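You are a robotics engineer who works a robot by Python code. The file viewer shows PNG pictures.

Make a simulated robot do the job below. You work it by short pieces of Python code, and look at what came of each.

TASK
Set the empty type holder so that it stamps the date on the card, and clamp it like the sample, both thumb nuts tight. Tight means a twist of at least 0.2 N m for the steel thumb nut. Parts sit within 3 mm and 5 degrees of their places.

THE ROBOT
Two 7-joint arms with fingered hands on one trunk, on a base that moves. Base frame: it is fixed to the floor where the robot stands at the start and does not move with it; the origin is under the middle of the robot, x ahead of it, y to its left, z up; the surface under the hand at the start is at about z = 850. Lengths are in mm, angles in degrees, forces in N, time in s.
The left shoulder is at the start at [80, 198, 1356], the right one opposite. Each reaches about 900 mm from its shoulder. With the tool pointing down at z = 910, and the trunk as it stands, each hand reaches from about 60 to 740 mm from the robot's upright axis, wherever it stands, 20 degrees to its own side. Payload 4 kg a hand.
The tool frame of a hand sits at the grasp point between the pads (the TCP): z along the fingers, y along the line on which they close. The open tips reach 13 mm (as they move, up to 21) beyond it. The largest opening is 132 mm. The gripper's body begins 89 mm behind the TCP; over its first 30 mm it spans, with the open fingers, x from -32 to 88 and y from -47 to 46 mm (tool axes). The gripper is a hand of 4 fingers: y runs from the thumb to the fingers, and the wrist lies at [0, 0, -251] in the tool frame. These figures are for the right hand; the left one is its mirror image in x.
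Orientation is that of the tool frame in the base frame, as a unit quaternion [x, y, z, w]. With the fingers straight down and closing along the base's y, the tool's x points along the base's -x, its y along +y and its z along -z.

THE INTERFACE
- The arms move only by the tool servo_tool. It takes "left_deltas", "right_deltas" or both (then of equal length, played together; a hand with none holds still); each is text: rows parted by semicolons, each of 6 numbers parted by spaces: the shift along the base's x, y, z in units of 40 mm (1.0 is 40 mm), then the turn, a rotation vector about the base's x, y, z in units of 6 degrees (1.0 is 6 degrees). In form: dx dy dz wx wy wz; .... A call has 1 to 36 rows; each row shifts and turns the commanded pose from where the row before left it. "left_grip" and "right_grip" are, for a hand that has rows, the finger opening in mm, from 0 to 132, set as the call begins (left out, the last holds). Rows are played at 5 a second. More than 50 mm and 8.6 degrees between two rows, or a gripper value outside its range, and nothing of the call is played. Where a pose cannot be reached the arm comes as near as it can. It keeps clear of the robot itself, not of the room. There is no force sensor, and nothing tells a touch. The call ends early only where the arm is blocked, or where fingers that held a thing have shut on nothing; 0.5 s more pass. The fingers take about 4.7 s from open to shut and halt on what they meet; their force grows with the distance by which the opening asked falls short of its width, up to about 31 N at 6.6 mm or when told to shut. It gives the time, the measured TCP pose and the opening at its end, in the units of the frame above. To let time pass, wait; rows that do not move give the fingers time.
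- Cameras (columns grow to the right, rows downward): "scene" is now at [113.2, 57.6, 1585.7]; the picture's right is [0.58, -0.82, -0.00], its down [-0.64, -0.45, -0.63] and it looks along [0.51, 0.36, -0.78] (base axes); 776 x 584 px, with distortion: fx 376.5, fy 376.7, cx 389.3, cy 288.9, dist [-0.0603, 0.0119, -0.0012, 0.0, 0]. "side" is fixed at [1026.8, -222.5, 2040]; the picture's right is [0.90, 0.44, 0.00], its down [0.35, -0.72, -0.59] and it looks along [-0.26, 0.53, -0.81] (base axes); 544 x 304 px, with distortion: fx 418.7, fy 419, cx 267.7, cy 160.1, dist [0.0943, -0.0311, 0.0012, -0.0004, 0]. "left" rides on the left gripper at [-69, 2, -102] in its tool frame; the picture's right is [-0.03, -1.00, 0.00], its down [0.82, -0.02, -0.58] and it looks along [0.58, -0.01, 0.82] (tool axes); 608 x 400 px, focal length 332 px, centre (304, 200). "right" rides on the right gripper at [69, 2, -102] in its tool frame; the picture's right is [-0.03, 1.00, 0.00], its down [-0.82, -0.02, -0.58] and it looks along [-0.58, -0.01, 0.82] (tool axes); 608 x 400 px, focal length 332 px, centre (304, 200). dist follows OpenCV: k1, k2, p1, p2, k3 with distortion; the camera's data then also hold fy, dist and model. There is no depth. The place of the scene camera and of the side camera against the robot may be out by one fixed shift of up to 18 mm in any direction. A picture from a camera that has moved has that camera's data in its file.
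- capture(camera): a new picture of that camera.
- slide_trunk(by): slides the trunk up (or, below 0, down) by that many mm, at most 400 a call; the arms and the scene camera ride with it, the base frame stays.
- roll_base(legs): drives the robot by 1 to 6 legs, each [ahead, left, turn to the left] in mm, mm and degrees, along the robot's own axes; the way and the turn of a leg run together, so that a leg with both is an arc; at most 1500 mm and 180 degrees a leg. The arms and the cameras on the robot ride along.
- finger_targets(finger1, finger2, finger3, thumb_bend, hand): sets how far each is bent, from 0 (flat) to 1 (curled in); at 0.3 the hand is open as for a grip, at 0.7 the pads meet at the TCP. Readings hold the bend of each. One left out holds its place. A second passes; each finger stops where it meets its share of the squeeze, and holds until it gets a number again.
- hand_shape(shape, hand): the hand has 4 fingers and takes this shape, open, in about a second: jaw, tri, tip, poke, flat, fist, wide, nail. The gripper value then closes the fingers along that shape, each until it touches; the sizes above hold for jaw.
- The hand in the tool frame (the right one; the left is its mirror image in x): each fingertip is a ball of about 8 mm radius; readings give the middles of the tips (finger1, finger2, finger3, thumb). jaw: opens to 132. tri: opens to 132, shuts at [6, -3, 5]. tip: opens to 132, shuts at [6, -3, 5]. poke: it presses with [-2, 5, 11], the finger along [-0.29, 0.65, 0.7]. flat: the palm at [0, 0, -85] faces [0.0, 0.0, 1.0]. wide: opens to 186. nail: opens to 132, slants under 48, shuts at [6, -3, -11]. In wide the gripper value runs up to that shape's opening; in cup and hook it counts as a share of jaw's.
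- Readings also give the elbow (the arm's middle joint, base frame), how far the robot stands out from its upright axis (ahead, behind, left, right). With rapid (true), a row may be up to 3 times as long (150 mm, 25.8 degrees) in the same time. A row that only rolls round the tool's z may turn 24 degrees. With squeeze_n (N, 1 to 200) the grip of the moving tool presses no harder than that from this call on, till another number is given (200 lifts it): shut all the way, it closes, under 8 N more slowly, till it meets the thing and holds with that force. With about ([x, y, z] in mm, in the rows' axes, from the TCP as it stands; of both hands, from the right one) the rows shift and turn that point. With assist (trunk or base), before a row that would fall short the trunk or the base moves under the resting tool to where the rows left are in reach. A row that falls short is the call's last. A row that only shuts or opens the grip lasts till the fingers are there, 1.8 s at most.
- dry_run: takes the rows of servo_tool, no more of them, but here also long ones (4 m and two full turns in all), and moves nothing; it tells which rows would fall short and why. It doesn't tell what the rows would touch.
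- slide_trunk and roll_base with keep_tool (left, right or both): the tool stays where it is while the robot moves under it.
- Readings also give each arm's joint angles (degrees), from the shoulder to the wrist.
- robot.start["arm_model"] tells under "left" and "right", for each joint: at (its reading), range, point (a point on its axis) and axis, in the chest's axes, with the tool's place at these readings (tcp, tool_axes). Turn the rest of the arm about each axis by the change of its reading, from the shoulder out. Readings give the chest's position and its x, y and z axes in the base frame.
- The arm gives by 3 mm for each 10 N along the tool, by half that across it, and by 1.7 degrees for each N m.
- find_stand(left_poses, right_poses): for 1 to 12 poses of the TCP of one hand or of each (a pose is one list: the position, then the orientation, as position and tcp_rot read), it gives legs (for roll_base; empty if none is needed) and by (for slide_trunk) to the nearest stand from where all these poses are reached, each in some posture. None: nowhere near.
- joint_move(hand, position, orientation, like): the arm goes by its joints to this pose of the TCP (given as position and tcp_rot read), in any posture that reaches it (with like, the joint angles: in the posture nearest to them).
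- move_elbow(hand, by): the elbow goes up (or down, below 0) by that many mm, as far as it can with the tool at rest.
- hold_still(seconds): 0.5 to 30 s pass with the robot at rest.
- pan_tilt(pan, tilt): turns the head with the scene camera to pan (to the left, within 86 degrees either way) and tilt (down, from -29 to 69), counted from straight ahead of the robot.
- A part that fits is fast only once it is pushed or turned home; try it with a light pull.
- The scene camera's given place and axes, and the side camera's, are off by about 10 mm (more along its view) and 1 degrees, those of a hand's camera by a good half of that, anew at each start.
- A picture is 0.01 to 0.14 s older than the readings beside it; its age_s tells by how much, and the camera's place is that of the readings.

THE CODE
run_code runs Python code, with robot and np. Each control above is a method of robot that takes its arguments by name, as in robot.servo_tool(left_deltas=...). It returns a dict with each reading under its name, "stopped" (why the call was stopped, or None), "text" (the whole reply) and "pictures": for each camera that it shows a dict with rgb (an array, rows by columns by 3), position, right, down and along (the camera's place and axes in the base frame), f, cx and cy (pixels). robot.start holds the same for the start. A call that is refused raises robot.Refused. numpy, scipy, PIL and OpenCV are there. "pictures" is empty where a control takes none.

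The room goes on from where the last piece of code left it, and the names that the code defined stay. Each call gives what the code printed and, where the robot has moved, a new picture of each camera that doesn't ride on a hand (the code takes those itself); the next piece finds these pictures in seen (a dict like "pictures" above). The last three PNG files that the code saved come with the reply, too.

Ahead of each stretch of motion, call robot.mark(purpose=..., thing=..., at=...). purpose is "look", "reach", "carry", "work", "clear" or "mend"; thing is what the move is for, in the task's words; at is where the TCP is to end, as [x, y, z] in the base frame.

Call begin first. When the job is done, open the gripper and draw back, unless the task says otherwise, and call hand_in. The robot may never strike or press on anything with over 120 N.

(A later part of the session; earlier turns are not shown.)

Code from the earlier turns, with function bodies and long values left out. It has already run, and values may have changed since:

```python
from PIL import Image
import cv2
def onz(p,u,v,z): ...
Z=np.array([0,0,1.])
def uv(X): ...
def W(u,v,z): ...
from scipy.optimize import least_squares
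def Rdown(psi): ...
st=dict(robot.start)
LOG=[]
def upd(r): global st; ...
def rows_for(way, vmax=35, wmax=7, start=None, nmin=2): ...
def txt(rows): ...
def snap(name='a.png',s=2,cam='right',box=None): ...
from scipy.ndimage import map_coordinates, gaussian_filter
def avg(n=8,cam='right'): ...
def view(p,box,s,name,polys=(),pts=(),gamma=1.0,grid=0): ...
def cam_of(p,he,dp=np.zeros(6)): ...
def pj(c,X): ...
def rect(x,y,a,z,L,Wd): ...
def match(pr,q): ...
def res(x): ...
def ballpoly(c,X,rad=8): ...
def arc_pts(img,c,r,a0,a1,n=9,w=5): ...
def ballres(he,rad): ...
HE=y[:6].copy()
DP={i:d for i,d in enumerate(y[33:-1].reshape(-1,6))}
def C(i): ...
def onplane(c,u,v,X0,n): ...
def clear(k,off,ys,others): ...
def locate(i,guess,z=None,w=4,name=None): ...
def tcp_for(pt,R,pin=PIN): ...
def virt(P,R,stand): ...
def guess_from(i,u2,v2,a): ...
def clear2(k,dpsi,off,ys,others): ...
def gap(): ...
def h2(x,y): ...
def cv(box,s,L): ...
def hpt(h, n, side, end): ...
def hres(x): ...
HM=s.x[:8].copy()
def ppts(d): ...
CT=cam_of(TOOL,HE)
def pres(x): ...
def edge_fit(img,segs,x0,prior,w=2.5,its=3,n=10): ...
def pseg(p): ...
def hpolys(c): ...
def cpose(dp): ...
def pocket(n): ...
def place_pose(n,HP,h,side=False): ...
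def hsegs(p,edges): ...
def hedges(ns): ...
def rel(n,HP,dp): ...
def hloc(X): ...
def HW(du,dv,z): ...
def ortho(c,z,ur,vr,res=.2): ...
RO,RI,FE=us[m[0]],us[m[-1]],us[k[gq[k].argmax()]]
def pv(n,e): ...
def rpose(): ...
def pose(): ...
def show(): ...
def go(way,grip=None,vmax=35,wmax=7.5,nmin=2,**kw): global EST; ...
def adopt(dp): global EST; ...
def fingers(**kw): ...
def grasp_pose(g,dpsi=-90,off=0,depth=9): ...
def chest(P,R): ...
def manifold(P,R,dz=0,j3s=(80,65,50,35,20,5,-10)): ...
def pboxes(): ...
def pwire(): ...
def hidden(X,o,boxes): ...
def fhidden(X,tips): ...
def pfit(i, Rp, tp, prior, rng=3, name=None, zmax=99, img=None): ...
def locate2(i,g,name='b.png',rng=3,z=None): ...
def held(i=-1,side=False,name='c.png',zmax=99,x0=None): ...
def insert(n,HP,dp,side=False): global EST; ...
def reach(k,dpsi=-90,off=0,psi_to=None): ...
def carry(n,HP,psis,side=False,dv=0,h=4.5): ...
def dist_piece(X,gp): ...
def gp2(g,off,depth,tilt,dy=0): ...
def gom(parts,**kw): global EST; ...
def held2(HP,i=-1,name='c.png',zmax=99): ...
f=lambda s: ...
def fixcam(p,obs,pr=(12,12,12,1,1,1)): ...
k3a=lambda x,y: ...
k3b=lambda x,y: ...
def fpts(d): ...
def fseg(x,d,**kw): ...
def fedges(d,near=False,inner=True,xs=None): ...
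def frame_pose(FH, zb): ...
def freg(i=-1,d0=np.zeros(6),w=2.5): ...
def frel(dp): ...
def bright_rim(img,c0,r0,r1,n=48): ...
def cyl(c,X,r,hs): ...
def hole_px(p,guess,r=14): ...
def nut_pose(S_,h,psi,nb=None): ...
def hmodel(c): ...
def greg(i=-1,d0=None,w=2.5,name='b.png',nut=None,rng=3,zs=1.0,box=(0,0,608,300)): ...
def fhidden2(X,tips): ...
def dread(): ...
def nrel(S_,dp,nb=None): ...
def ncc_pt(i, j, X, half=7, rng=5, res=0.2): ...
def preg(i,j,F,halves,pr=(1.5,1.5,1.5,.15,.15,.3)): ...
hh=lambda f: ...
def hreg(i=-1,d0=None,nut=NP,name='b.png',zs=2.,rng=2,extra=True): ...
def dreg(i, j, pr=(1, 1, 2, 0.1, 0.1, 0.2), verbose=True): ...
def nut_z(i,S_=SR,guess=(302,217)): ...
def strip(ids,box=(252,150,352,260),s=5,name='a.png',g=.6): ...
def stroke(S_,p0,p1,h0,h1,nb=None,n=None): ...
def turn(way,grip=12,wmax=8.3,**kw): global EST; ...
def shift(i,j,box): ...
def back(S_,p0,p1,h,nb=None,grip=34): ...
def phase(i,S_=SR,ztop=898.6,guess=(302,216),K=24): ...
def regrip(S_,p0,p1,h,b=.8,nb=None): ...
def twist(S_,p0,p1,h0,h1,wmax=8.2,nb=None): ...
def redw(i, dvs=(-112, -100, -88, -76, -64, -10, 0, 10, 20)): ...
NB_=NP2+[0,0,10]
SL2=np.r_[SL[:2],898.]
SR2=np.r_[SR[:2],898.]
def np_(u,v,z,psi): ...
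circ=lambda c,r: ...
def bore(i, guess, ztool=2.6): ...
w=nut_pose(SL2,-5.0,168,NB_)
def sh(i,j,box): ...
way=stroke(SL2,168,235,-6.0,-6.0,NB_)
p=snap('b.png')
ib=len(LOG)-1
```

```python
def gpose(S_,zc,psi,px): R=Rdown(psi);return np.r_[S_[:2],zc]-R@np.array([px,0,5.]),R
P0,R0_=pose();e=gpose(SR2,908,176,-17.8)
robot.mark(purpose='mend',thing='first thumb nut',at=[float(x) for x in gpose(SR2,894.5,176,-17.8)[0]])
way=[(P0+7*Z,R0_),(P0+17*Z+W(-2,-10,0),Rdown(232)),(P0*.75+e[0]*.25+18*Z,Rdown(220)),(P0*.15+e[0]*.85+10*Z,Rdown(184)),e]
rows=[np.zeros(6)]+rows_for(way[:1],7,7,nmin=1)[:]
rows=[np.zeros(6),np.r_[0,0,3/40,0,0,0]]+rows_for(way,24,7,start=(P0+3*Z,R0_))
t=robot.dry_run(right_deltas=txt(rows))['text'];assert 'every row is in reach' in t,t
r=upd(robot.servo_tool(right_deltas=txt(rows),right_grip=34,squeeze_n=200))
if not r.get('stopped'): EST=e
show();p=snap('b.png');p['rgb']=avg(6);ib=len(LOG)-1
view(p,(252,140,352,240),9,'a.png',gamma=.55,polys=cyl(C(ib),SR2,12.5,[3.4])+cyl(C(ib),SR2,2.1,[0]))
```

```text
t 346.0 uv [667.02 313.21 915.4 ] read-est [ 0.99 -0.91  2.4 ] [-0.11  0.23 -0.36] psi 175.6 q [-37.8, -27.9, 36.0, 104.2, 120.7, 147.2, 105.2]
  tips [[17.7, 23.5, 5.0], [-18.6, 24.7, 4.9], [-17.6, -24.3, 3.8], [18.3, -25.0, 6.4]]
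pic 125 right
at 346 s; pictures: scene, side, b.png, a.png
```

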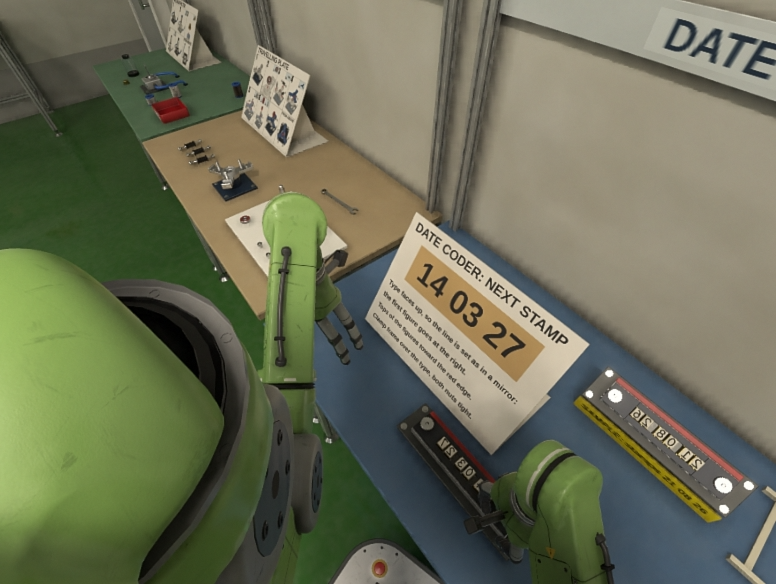

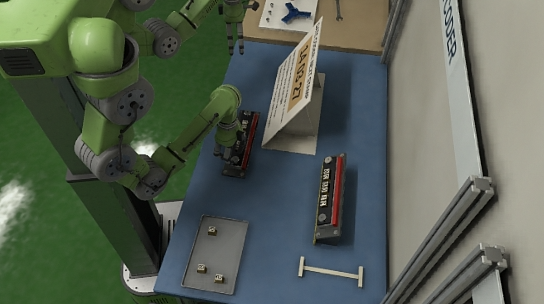

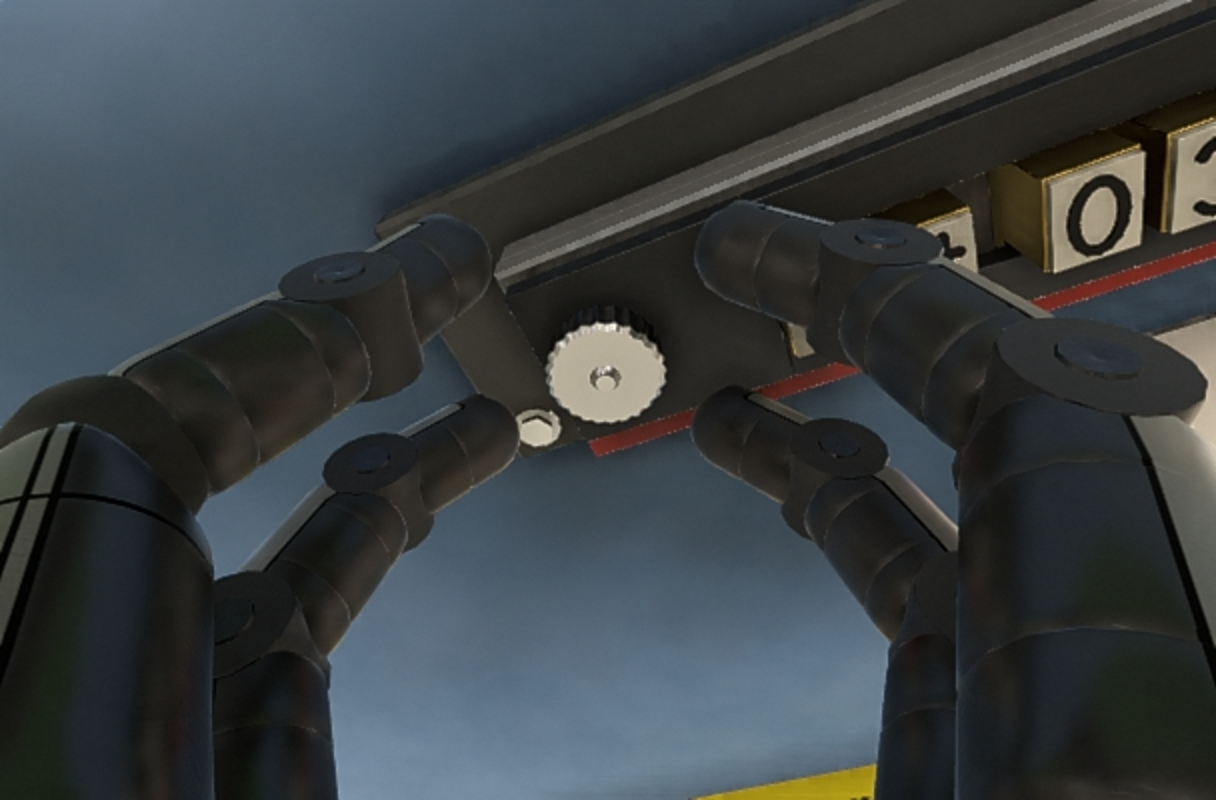

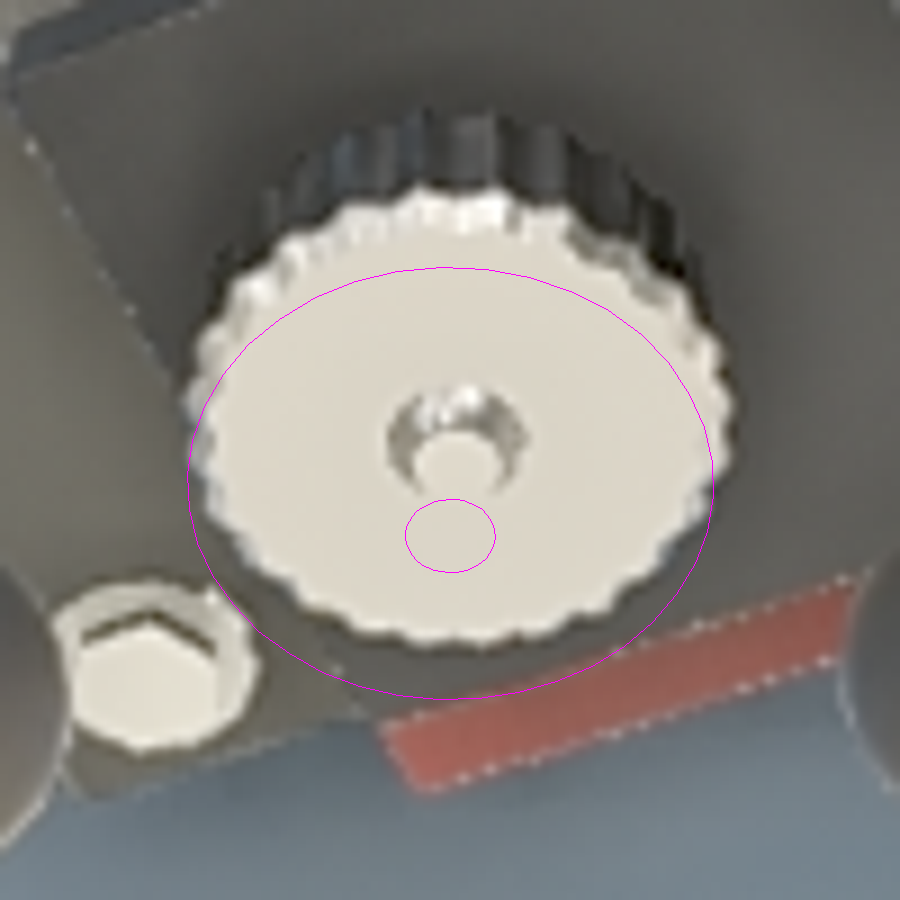

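```python
def dreg2(i,j,d_init=None,pr=(2,2,3,.12,.12,.3),extra=()):
    # dense registration on fixed things only: type faces, red bar's outer edge, holder's near edge, stud tip
    X=[]
    for n in range(6):
        h=hloc(pocket(n));X+=[HW(h[0]+a,h[1]+b,898) for a in np.arange(-8.5,8.6,.7) for b in np.arange(-7,7.1,.7)]
    X+=[HW(RO+a,b,HM[3]) for a in np.arange(-1.5,1.6,.5) for b in np.arange(-122,122,1.)]
    X+=[HW(-24+a,b,HM[3]) for a in np.arange(-3,.6,.5) for b in np.arange(-122,122,1.)]
    X+=list(extra);X=np.array(X);keep=np.ones(len(X),bool)
    for k in (i,j):
        p=LOG[k];T=(X-p['P'])@p['R'];q=pj(CT,T)
        keep&=((T-CT['position'])@CT['along']>30)&(q[:,0]>12)&(q[:,0]<596)&(q[:,1]>12)&(q[:,1]<388)
        idx=np.where(keep)[0];keep[idx]=[not fhidden2(t,p['tips']) for t in T[idx]]
    X=X[keep];d0=DP.get(i,np.zeros(6)).copy();d=d0.copy() if d_init is None else d_init.copy();dpri=d.copy()
    for sg in(3,1.5,.7):
        g=[gaussian_filter(np.sqrt(np.clip(LOG[k]['rgb'].astype(float)[...,0],0,None)),sg) for k in(i,j)];g=[a-gaussian_filter(a,6) for a in g]
        q=pj(C(i),X);ref=map_coordinates(g[0],[q[:,1],q[:,0]],order=1)
        def rs(y):
            q=pj(cam_of(LOG[j],HE,y),X);return np.r_[(map_coordinates(g[1],[q[:,1],q[:,0]],order=1)-ref)/1.,(y-dpri)/np.array(pr)]
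        s=least_squares(rs,d,loss='soft_l1',jac=lambda y:np.array([(rs(y+e*.02)-rs(y-e*.02))/.04 for e in np.eye(6)]).T);d=s.x
    DP[j]=d;print(i,j,'n',len(X),'dp',uv(d[:3]),d[3:],'change',uv(d[:3]-d0[:3]),d[3:]-d0[3:],'rms %.2f'%s.fun.std());return d
dreg2(96,111)
disc=[np.r_[SR2[:2],896]+[a,b,0] for a in np.arange(-13,13.1,.7) for b in np.arange(-13,13.1,.7) if a*a+b*b<170]
d=dreg2(111,125,d_init=DP[111]+np.r_[W(1,0,0),0,0,.4],extra=disc)
for i in (111,125): print(pj(C(i),np.r_[SR2[:2],895.9]))
```

```text
96 111 n 1737 dp [ 1.33 -0.96  2.26] [ 0.27  0.56 -0.07] change [ 0.4  -0.14  0.59] [-0.25  0.56 -0.05] rms 0.23
111 125 n 2827 dp [ 2.6  -1.9   0.63] [0.68 0.48 0.3 ] change [ 1.26 -0.94 -1.63] [ 0.4  -0.08  0.38] rms 0.48
[[302.22 207.14]]
[[302.73 189.8 ]]
at 346 s; pictures: none, as the robot has not moved
```

```python
dp=np.r_[0,0,1.2,0,0,0];X=onz(cam_of(LOG[125],HE,dp),302.4,188.5,895.9);dp[:2]+=(SR2-X)[:2];print(uv(dp[:3]));adopt(dp)
a=gpose(SR2,904,176,-17.8);b=gpose(SR2,894.8,176,-17.8)
robot.mark(purpose='mend',thing='first thumb nut',at=[float(x) for x in b[0]])
go([a,b],vmax=5);p=snap('b.png');p['rgb']=avg(4);ib=len(LOG)-1
view(p,(232,160,372,260),8,'a.png',gamma=.55,polys=cyl(C(ib),SR2,12.5,[3.4])+cyl(C(ib),SR2,2.1,[0]))
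phase(ib,ztop=895.9,guess=(302,215))
```

```text
[ 2.76 -1.52  1.2 ]
t 347.3 uv [665.14 313.55 900.1 ] read-est [-0.9  -0.58  0.3 ] [-0.22  0.24 -0.24] psi 175.8 q [-38.5, -26.3, 31.9, 104.6, 124.0, 142.9, 109.2]
  tips [[17.7, 23.5, 5.0], [-18.6, 24.7, 4.9], [-17.6, -24.3, 3.8], [18.3, -25.0, 6.4]]
pic 126 right
126 psi 176.0 centre px [301.92 217.11] ['amp 0.7 phase 5.7', 'amp 7.9 phase 0.5']
at 347 s; pictures: scene, side, b.png, a.png
```

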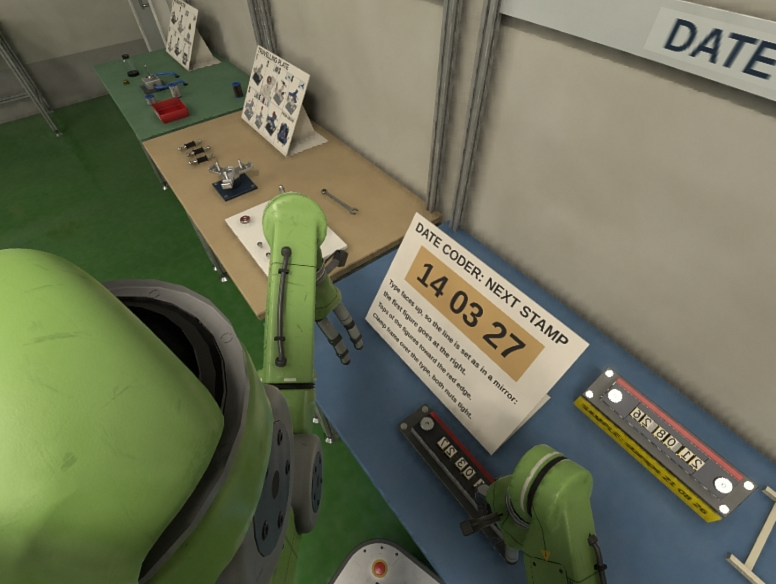

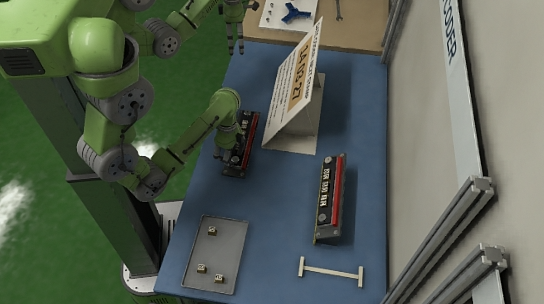

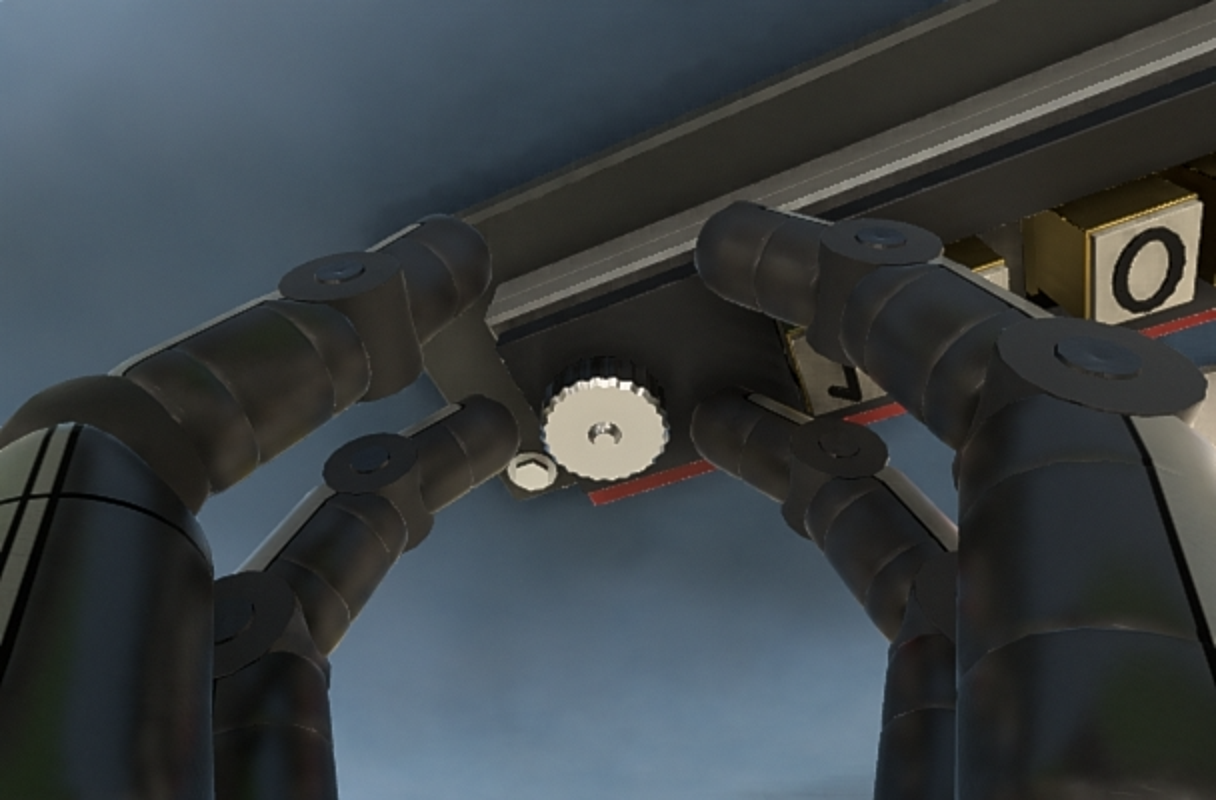

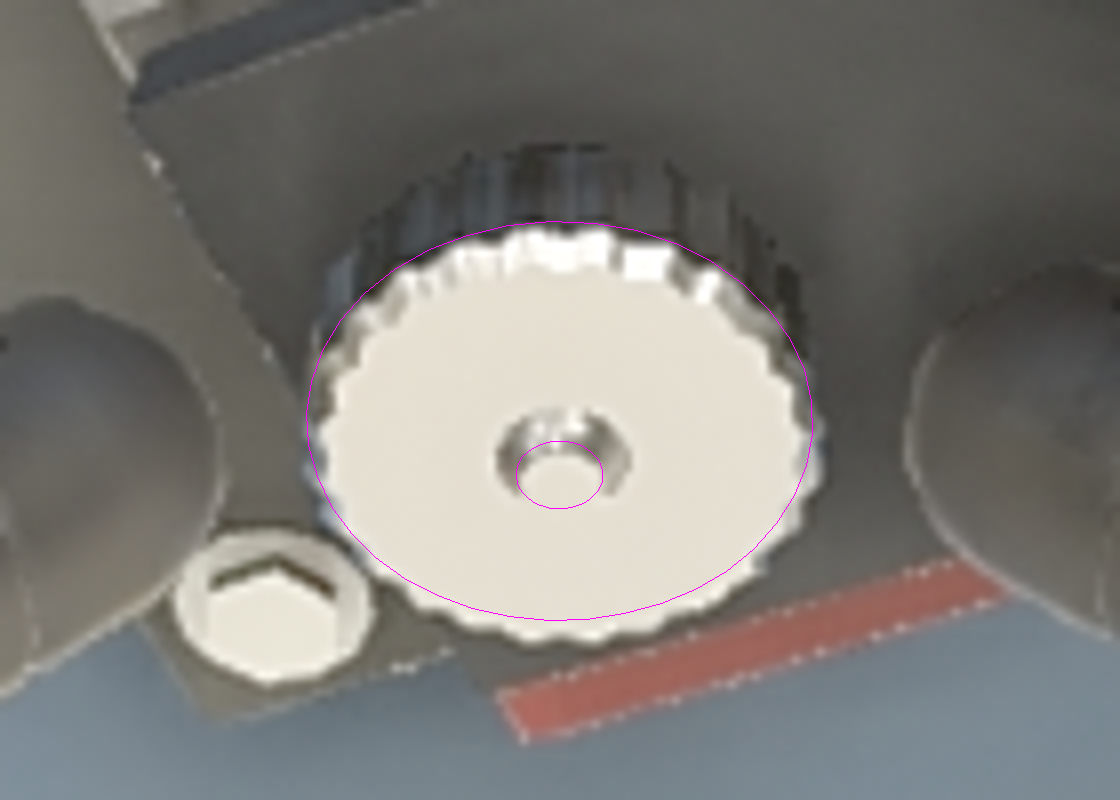

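```python
def gstroke(S_,p0,p1,z0,z1,px):
    n=max(2,int(abs(p1-p0)/8.3)+1)
    return [gpose(S_,z0+(z1-z0)*f,p0+(p1-p0)*f,px) for f in np.linspace(0,1,n+1)[1:]]
EST=(EST[0]+W(-.6,0,0),EST[1])
way=gstroke(SR2,176,402,895.6,896.3,-17.8)
robot.mark(purpose='mend',thing='first thumb nut',at=[float(x) for x in way[-1][0]])
fingers(finger2=.72,finger3=.72);snap(None);ia=len(LOG)-1
go(way,wmax=8.2);p=snap('b.png');p['rgb']=avg(4);ib=len(LOG)-1
for i in (ia,ib): phase(i,ztop=896,guess=(302,214))
strip((ia,ib,106,102),box=(262,175,342,250),s=6,g=.55)
```

```text
t 348.2 uv [665.03 314.62 901.1 ] read-est [-0.4   0.49  1.3 ] [ 0.    0.11 -0.36] psi 175.6 q [-38.5, -26.4, 32.1, 104.7, 123.9, 143.0, 109.2]
  tips [[17.7, 23.5, 5.0], [-18.3, 17.6, 7.0], [-18.2, -19.3, 7.0], [18.3, -25.0, 6.4]]
pic 127 right
t 354.5 uv [697.95 317.6  901.2 ] read-est [-0.81  1.82 -0.1 ] [-0.38  0.35  0.09] psi 42.1 q [-33.5, -40.8, 65.4, 75.7, 135.9, 125.8, -110.3]
  tips [[17.7, 23.5, 5.0], [-18.4, 19.6, 8.2], [-18.2, -16.6, 7.0], [18.3, -25.0, 6.4]]
pic 128 right
127 psi 176.0 centre px [301.06 214.59] ['amp 2.1 phase 4.6', 'amp 7.6 phase 0.5']
128 psi 42.0 centre px [305.36 207.97] ['amp 6.8 phase 2.0', 'amp 0.1 phase 13.5']
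at 354 s; pictures: scene, side, b.png, a.png
```

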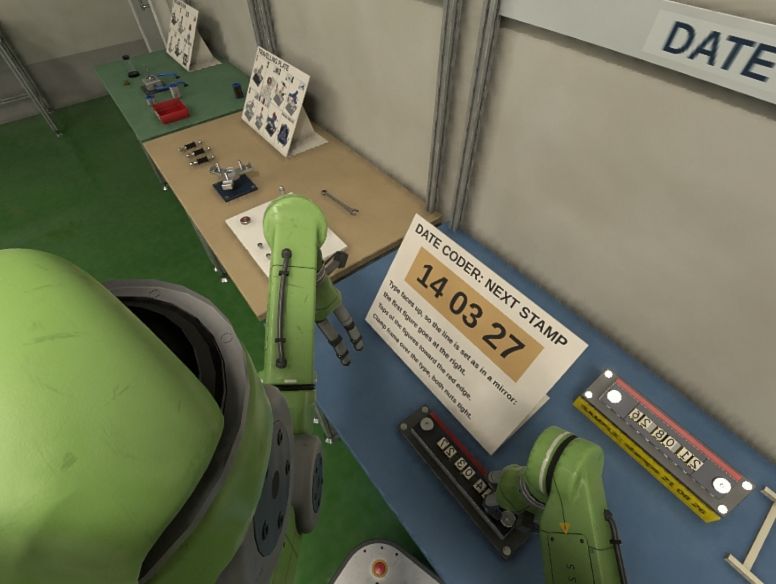

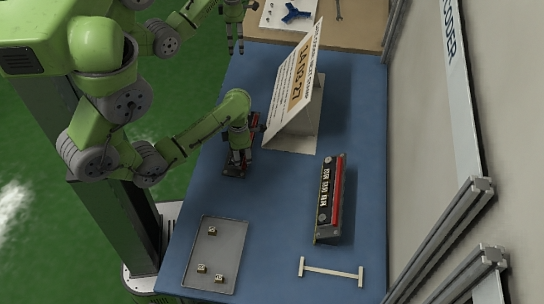

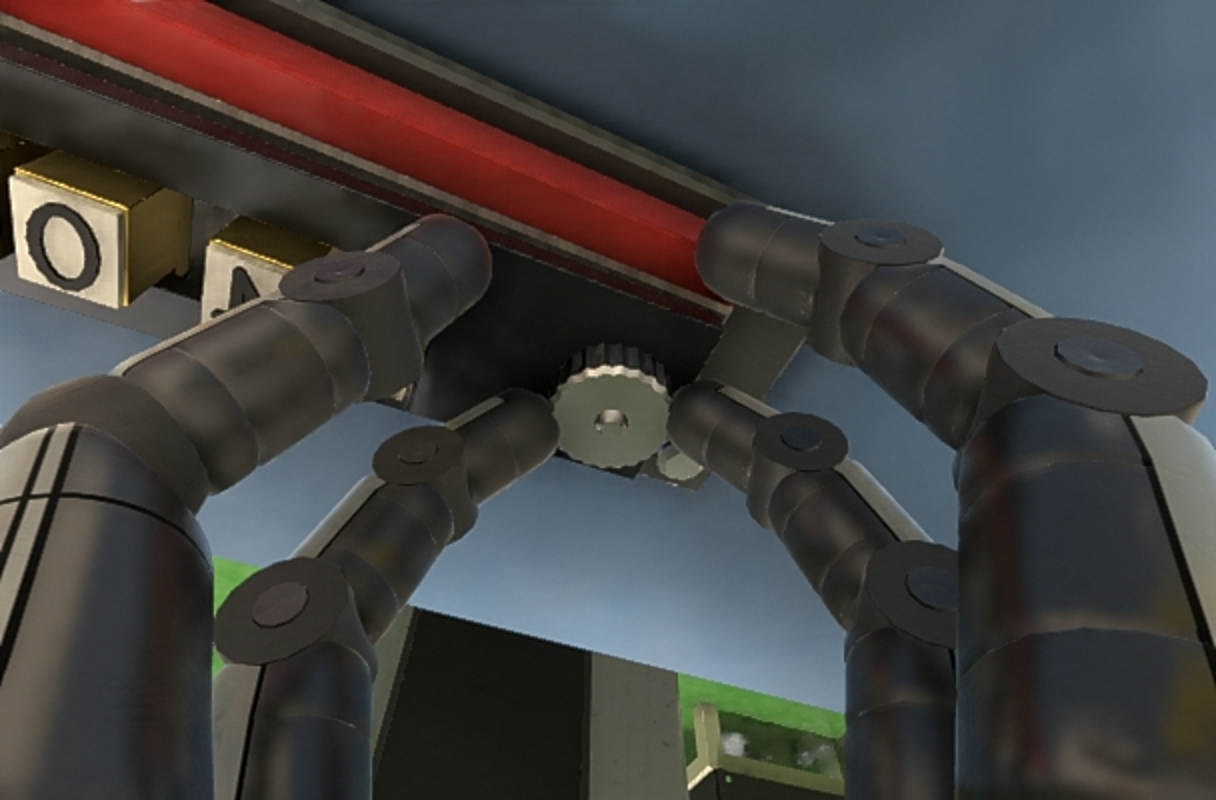

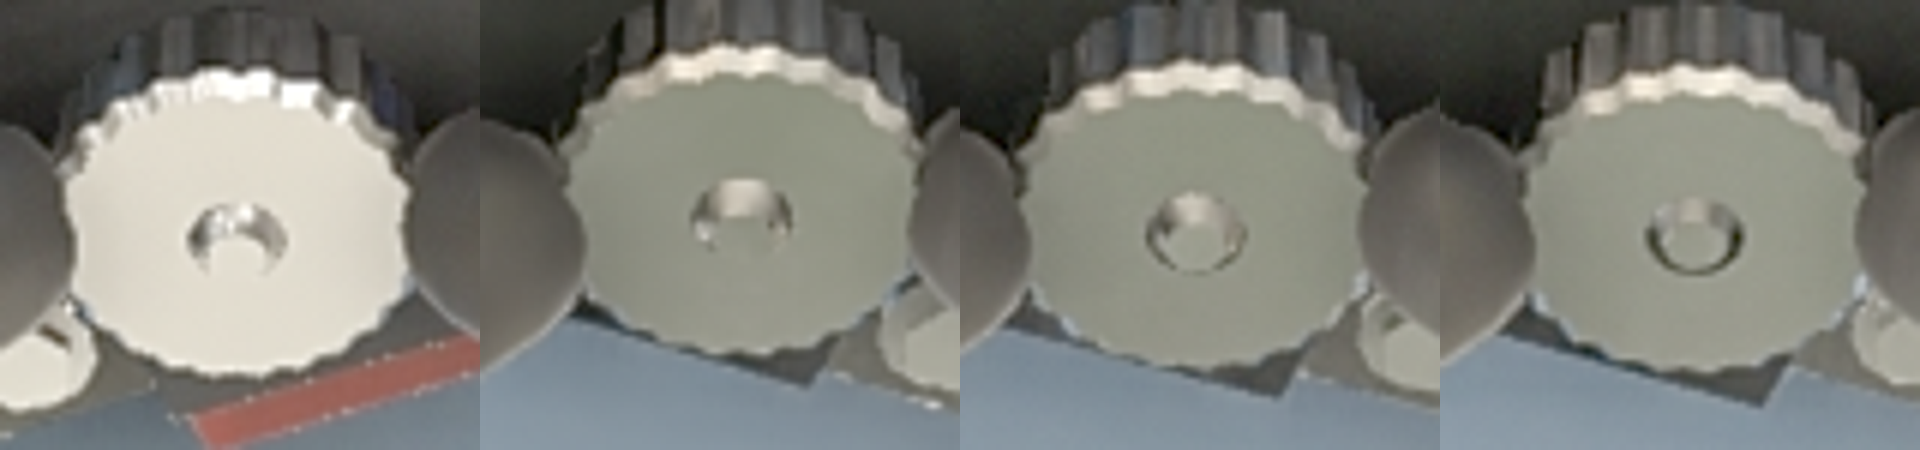

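```python
def studs(L,name='a.png'):
    M=Image.new('RGB',(450*len(L),450))
    for k,(i,x,y) in enumerate(L):
        a=LOG[i]['rgb'].astype(np.float32);s=18;A=np.array([[s,0,225-s*x],[0,s,225-s*y]],np.float32)
        b=cv2.warpAffine(a,A,(450,450),flags=cv2.INTER_CUBIC);b=b/np.median(b)*150
        M.paste(Image.fromarray(np.clip(b,0,255).astype(np.uint8)),(450*k,0))
    M.save(name)
studs([(101,302.3,217.3),(105,303.7,215.5),(106,301,214.2),(128,305.3,210.7)])
studs([(100,301.6,208.1),(104,300.6,214),(110,300.4,214.2),(127,301,214.6)],'b.png')
strip((102,106,128),box=(0,20,200,200),s=3,name='c.png',g=.5)
```

```text
at 354 s; pictures: a.png, b.png, c.png
```

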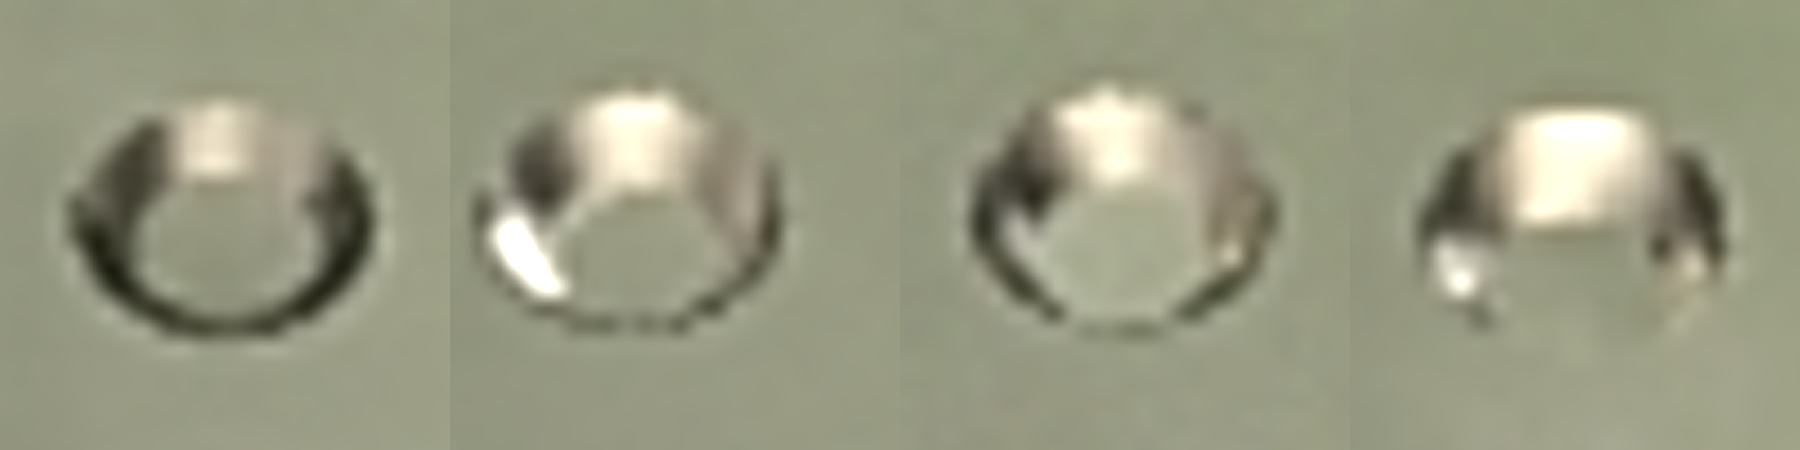

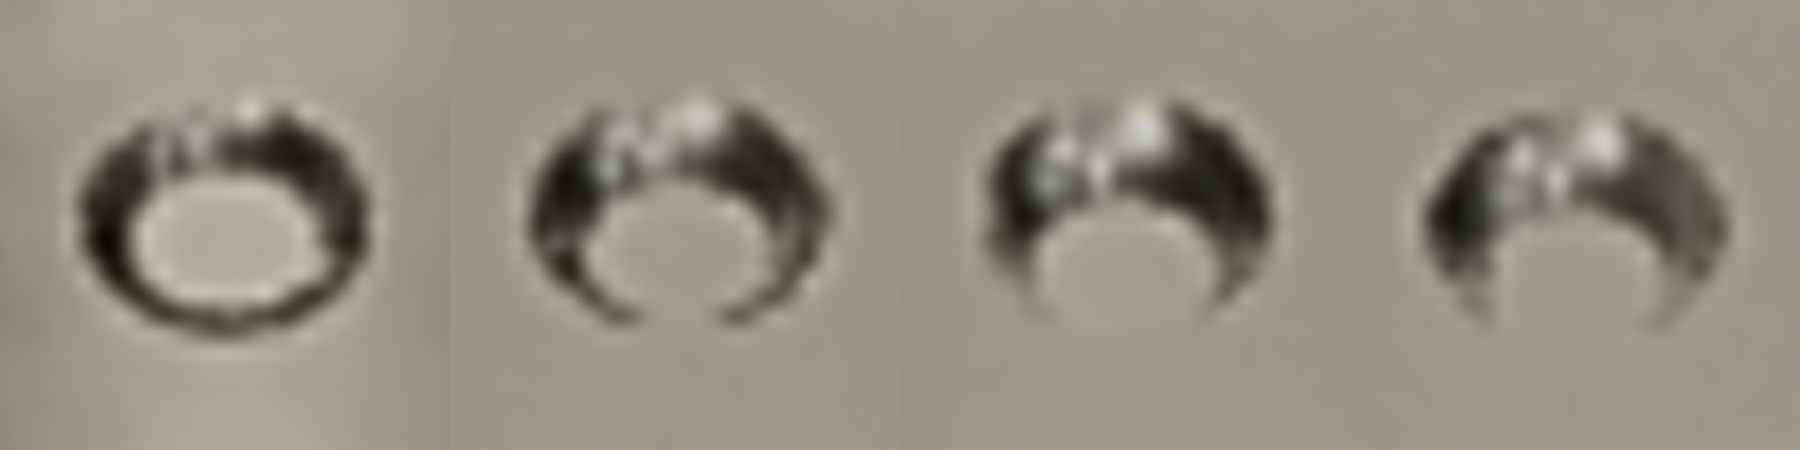

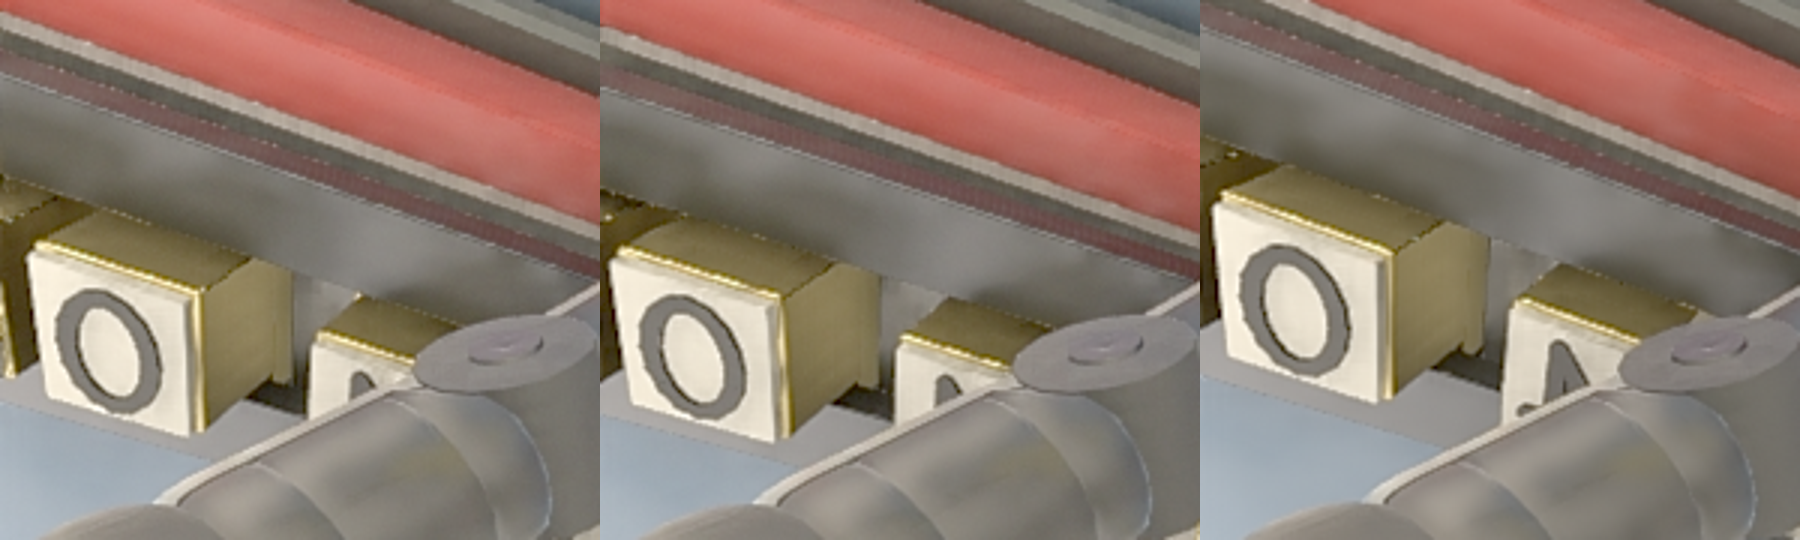

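```python
p=snap(None);p['rgb']=avg(10);i0=len(LOG)-1
robot.mark(purpose='mend',thing='first thumb nut',at=[float(x) for x in EST[0]])
r=upd(robot.servo_tool(right_deltas='0 0 0 0 0 0',right_grip=33));show()
p=snap('b.png');p['rgb']=avg(10);i1=len(LOG)-1
B_={'floorL':((200,320,235,398),1500),'base':((335,350,400,398),1400),'edge':((220,295,330,335),300),'0':((5,90,62,150),165),'red':((180,20,330,100),140),'corner':((335,140,385,185),140),'nut':((288,178,325,200),130)}
for k,(b,_) in B_.items(): print(k,sh(i0,i1,b))
strip((i0,i1),box=(230,150,380,260),s=6,g=.55)
```

```text
pic 129 right
t 355.7 uv [699.43 316.97 901.4 ] read-est [0.67 1.19 0.1 ] [-0.12  0.32  0.09] psi 42.1 q [-33.5, -40.6, 65.3, 75.8, 136.0, 125.5, -110.1]
  tips [[17.7, 23.5, 5.0], [-17.8, 24.1, 6.7], [-17.4, -20.5, 5.9], [18.3, -25.0, 6.4]]
pic 130 right
floorL [0.75 1.83 0.98]
base [0.43 1.14 0.98]
edge [0.88 1.86 1.  ]
0 [3.92 4.48 0.98]
red [-7.53  0.09  1.  ]
corner [1.39 3.07 0.93]
nut [1.76 3.42 0.99]
at 356 s; pictures: scene, side, b.png, a.png
```

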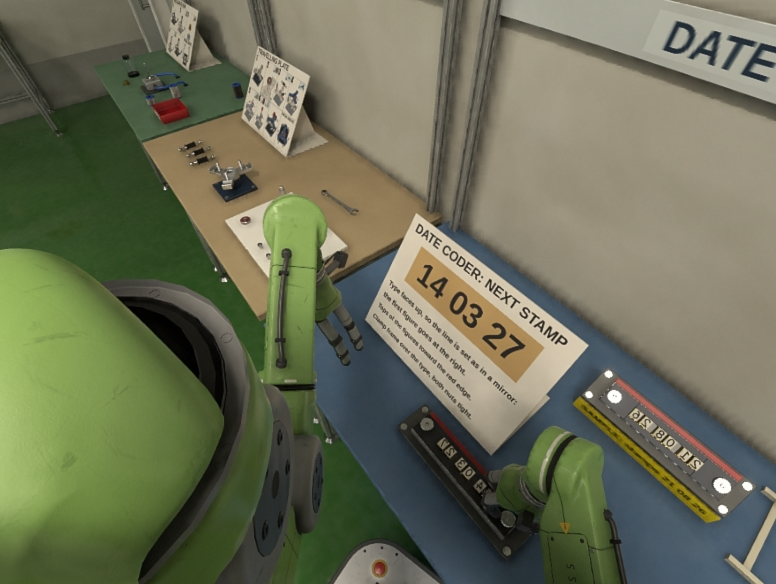

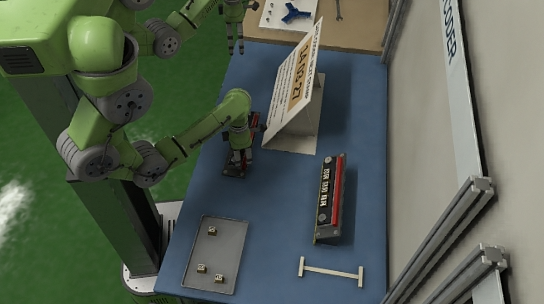

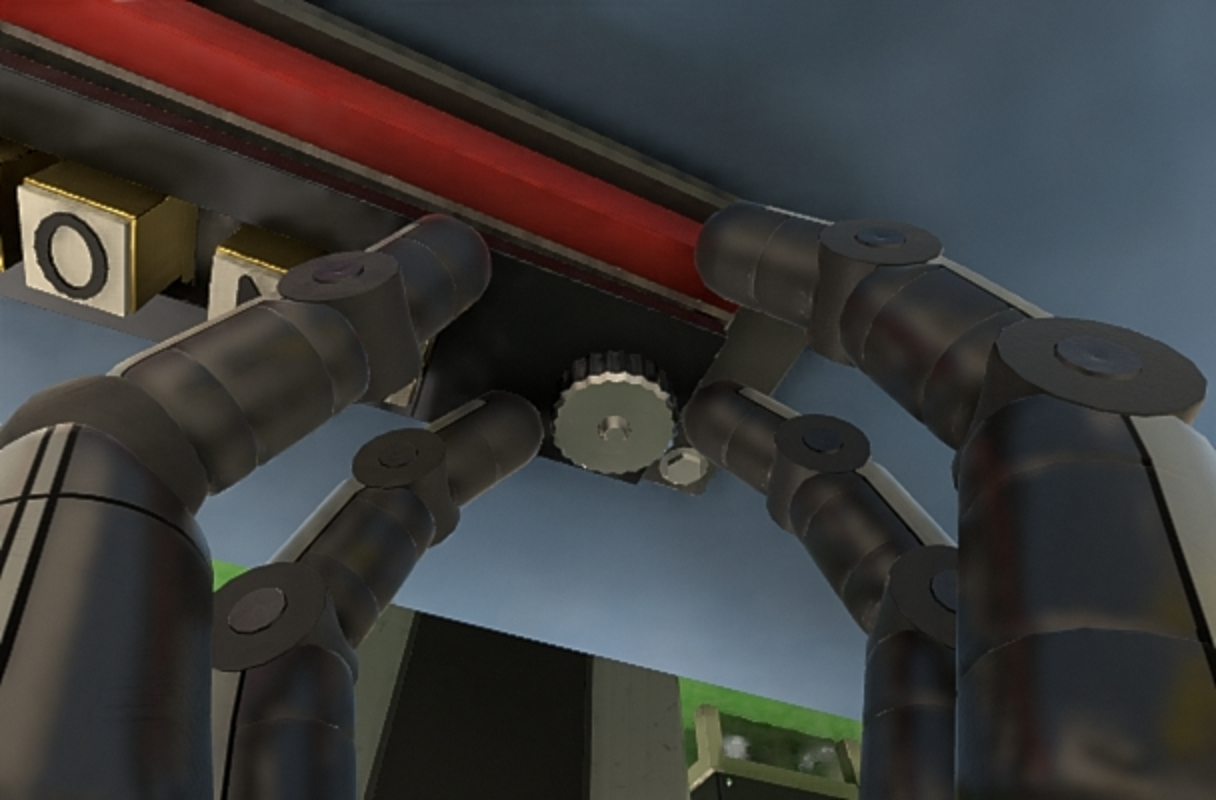

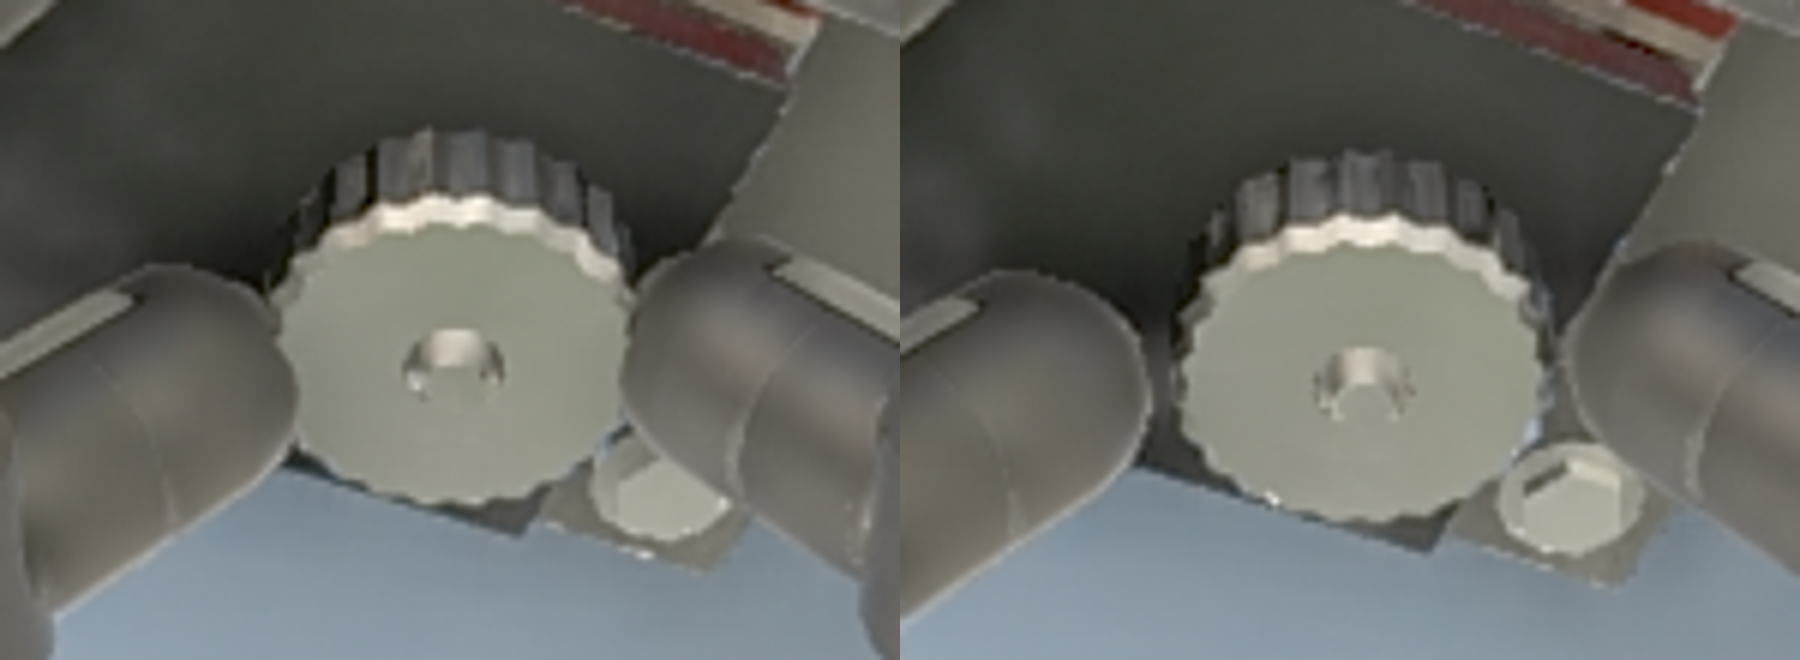

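```python
N1=np.r_[SR2[:2],895.9]
obs=[(126,(301.9,216.9),W(.6,0,0)),(130,(307.1,214.1),np.zeros(3))]
s=least_squares(lambda d:np.concatenate([pj(cam_of(LOG[i],HE,np.r_[d-o,0,0,0]),N1)[0]-q for i,q,o in obs]),np.zeros(3));print(uv(s.x),s.fun)
adopt(np.r_[s.x,0,0,0]);print(uv(EST[0]))
way=gstroke(SR2,402,176,896.0,895.4,-17.8)
robot.mark(purpose='mend',thing='first thumb nut',at=[float(x) for x in way[-1][0]])
go(way,wmax=8.4);p=snap(None);p['rgb']=avg(4);i0=len(LOG)-1
fingers(finger2=.72,finger3=.72);p=snap(None);p['rgb']=avg(4);i1=len(LOG)-1
print(st['text'][-900:])
strip((i0,i1),box=(230,150,380,260),s=6,g=.55)
```

```text
[-0.51  1.24  0.26] [-2.25  1.21 -2.24 -1.25]
[698.25 317.02 901.56]
STOPPED: stopped in row 28 (right hand): the arm was blocked; the commanded pose is now the measured one
t 362.2 uv [637.   311.26 900.8 ] read-est [-29.03  -2.86   0.4 ] [ 0.13  3.67 11.91] psi 187.9 q [-40.2, -27.9, 30.6, 106.7, 126.8, 143.7, 99.3]
  tips [[18.2, 19.9, 5.3], [-18.3, 18.8, 6.3], [-17.4, -20.5, 5.9], [18.1, -22.3, 6.1]]
Traceback (most recent call last):
  File "code134", line 7, in <module>
    go(way,wmax=8.4);p=snap(None);p['rgb']=avg(4);i0=len(LOG)-1
    ~~^^^^^^^^^^^^^^
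  File "code30", line 16, in go
    if r.get('stopped') or np.linalg.norm(rpose()[0]-EST[0])>7: raise RuntimeError(r['text'])
                                                                ^^^^^^^^^^^^^^^^^^^^^^^^^^^^^
RuntimeError: clock: 362.2
left_position: [371.3, 869.7, 1048.4]
left_tcp_rot: [-0.279, 0.96, 0.0, 0.001]
left_gripper_width: 132.0
left_shape: jaw
left_bend: [0.3, 0.3, 0.3, 0.3]
left_fingertips: [[-17.7, 74.6, 4.9], [17.7, 74.3, 5.2], [17.8, -73.6, 4.8], [-17.6, -74.5, 5.2]]
left_joint angles: [36.3, -40.1, 92.3, 64.7, 69.9, -159.3, 123.5]
left_elbow: [270.0, 601.5, 1194.5]
right_position: [525.7, 475.7, 900.8]
right_tcp_rot: [-0.069, 0.997, 0.0, -0.032]
right_gripper_width: 25.0
right_shape: jaw
right_bend: [0.63, 0.63, 0.63, 0.62]
right_fingertips: [[18.2, 19.9, 5.3], [-18.3, 18.8, 6.3], [-17.4, -20.5, 5.9], [18.1, -22.3, 6.1]]
right_joint angles: [-40.2, -27.9, 30.6, 106.7, 126.8, 143.7, 99.3]
right_elbow: [451.7, 189.7, 1083.5]
right joints allow a turn about the tool's z of: [80.0, -290.0]
trunk travel left (down, up): [-807.0, 33.0]
robot x, y, heading: [286.8, 341.1, 32.5]
stands out: [444.0, 275.0, 480.0, 330.0]
chest position: [289.4, 348.1, 1396.9]
chest axes: [[0.843, 0.5379, 0.0001], [-0.5379, 0.843, -0.0002], [-0.0002, 0.0002, 1.0]]
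head pan, tilt: [35.2, 50.9]
stopped in row 28 (right hand): the arm was blocked; the commanded pose is now the measured one
at 362 s; pictures: scene, side
```

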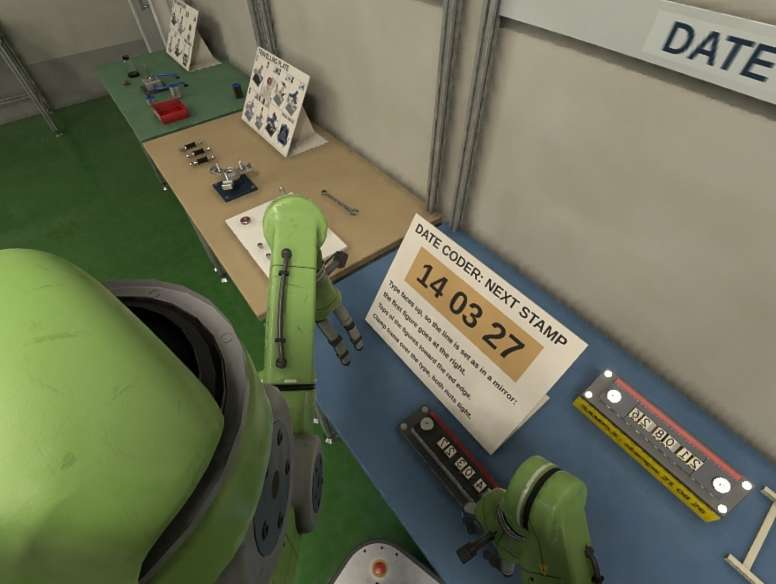

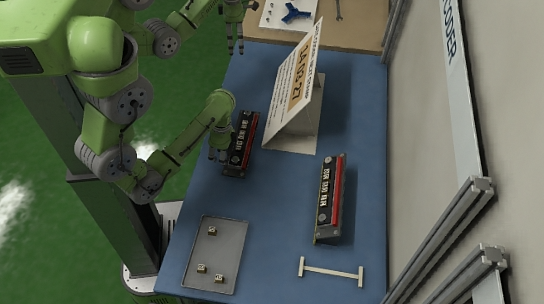

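```python
EST=rpose()
p=snap('a.png');p['rgb']=avg(6)
A=avg(8,'scene');view(A,(390,395,600,584),6,'b.png',gamma=.6)
A=avg(8,'side');view(A,(60,60,300,220),5,'c.png',gamma=.7)
print(np.round(np.array(rows_for(way,35,8.4,start=(W(698.25,317.02,901.56),Rdown(402))))[[0,1,2,3,-3,-2,-1]],3))
```

```text
pic 131 right
[[ 0.03 -0.04 -0.01  0.    0.   -0.7 ]
 [ 0.05 -0.07 -0.01  0.    0.   -1.4 ]
 [ 0.03 -0.06 -0.    0.    0.   -1.4 ]
 [ 0.02 -0.06 -0.    0.    0.   -1.4 ]
 [-0.01  0.06 -0.    0.    0.   -1.4 ]
 [-0.01  0.07 -0.    0.    0.   -1.4 ]
 [-0.    0.03 -0.    0.    0.   -0.7 ]]
at 362 s; pictures: a.png, b.png, c.png
```

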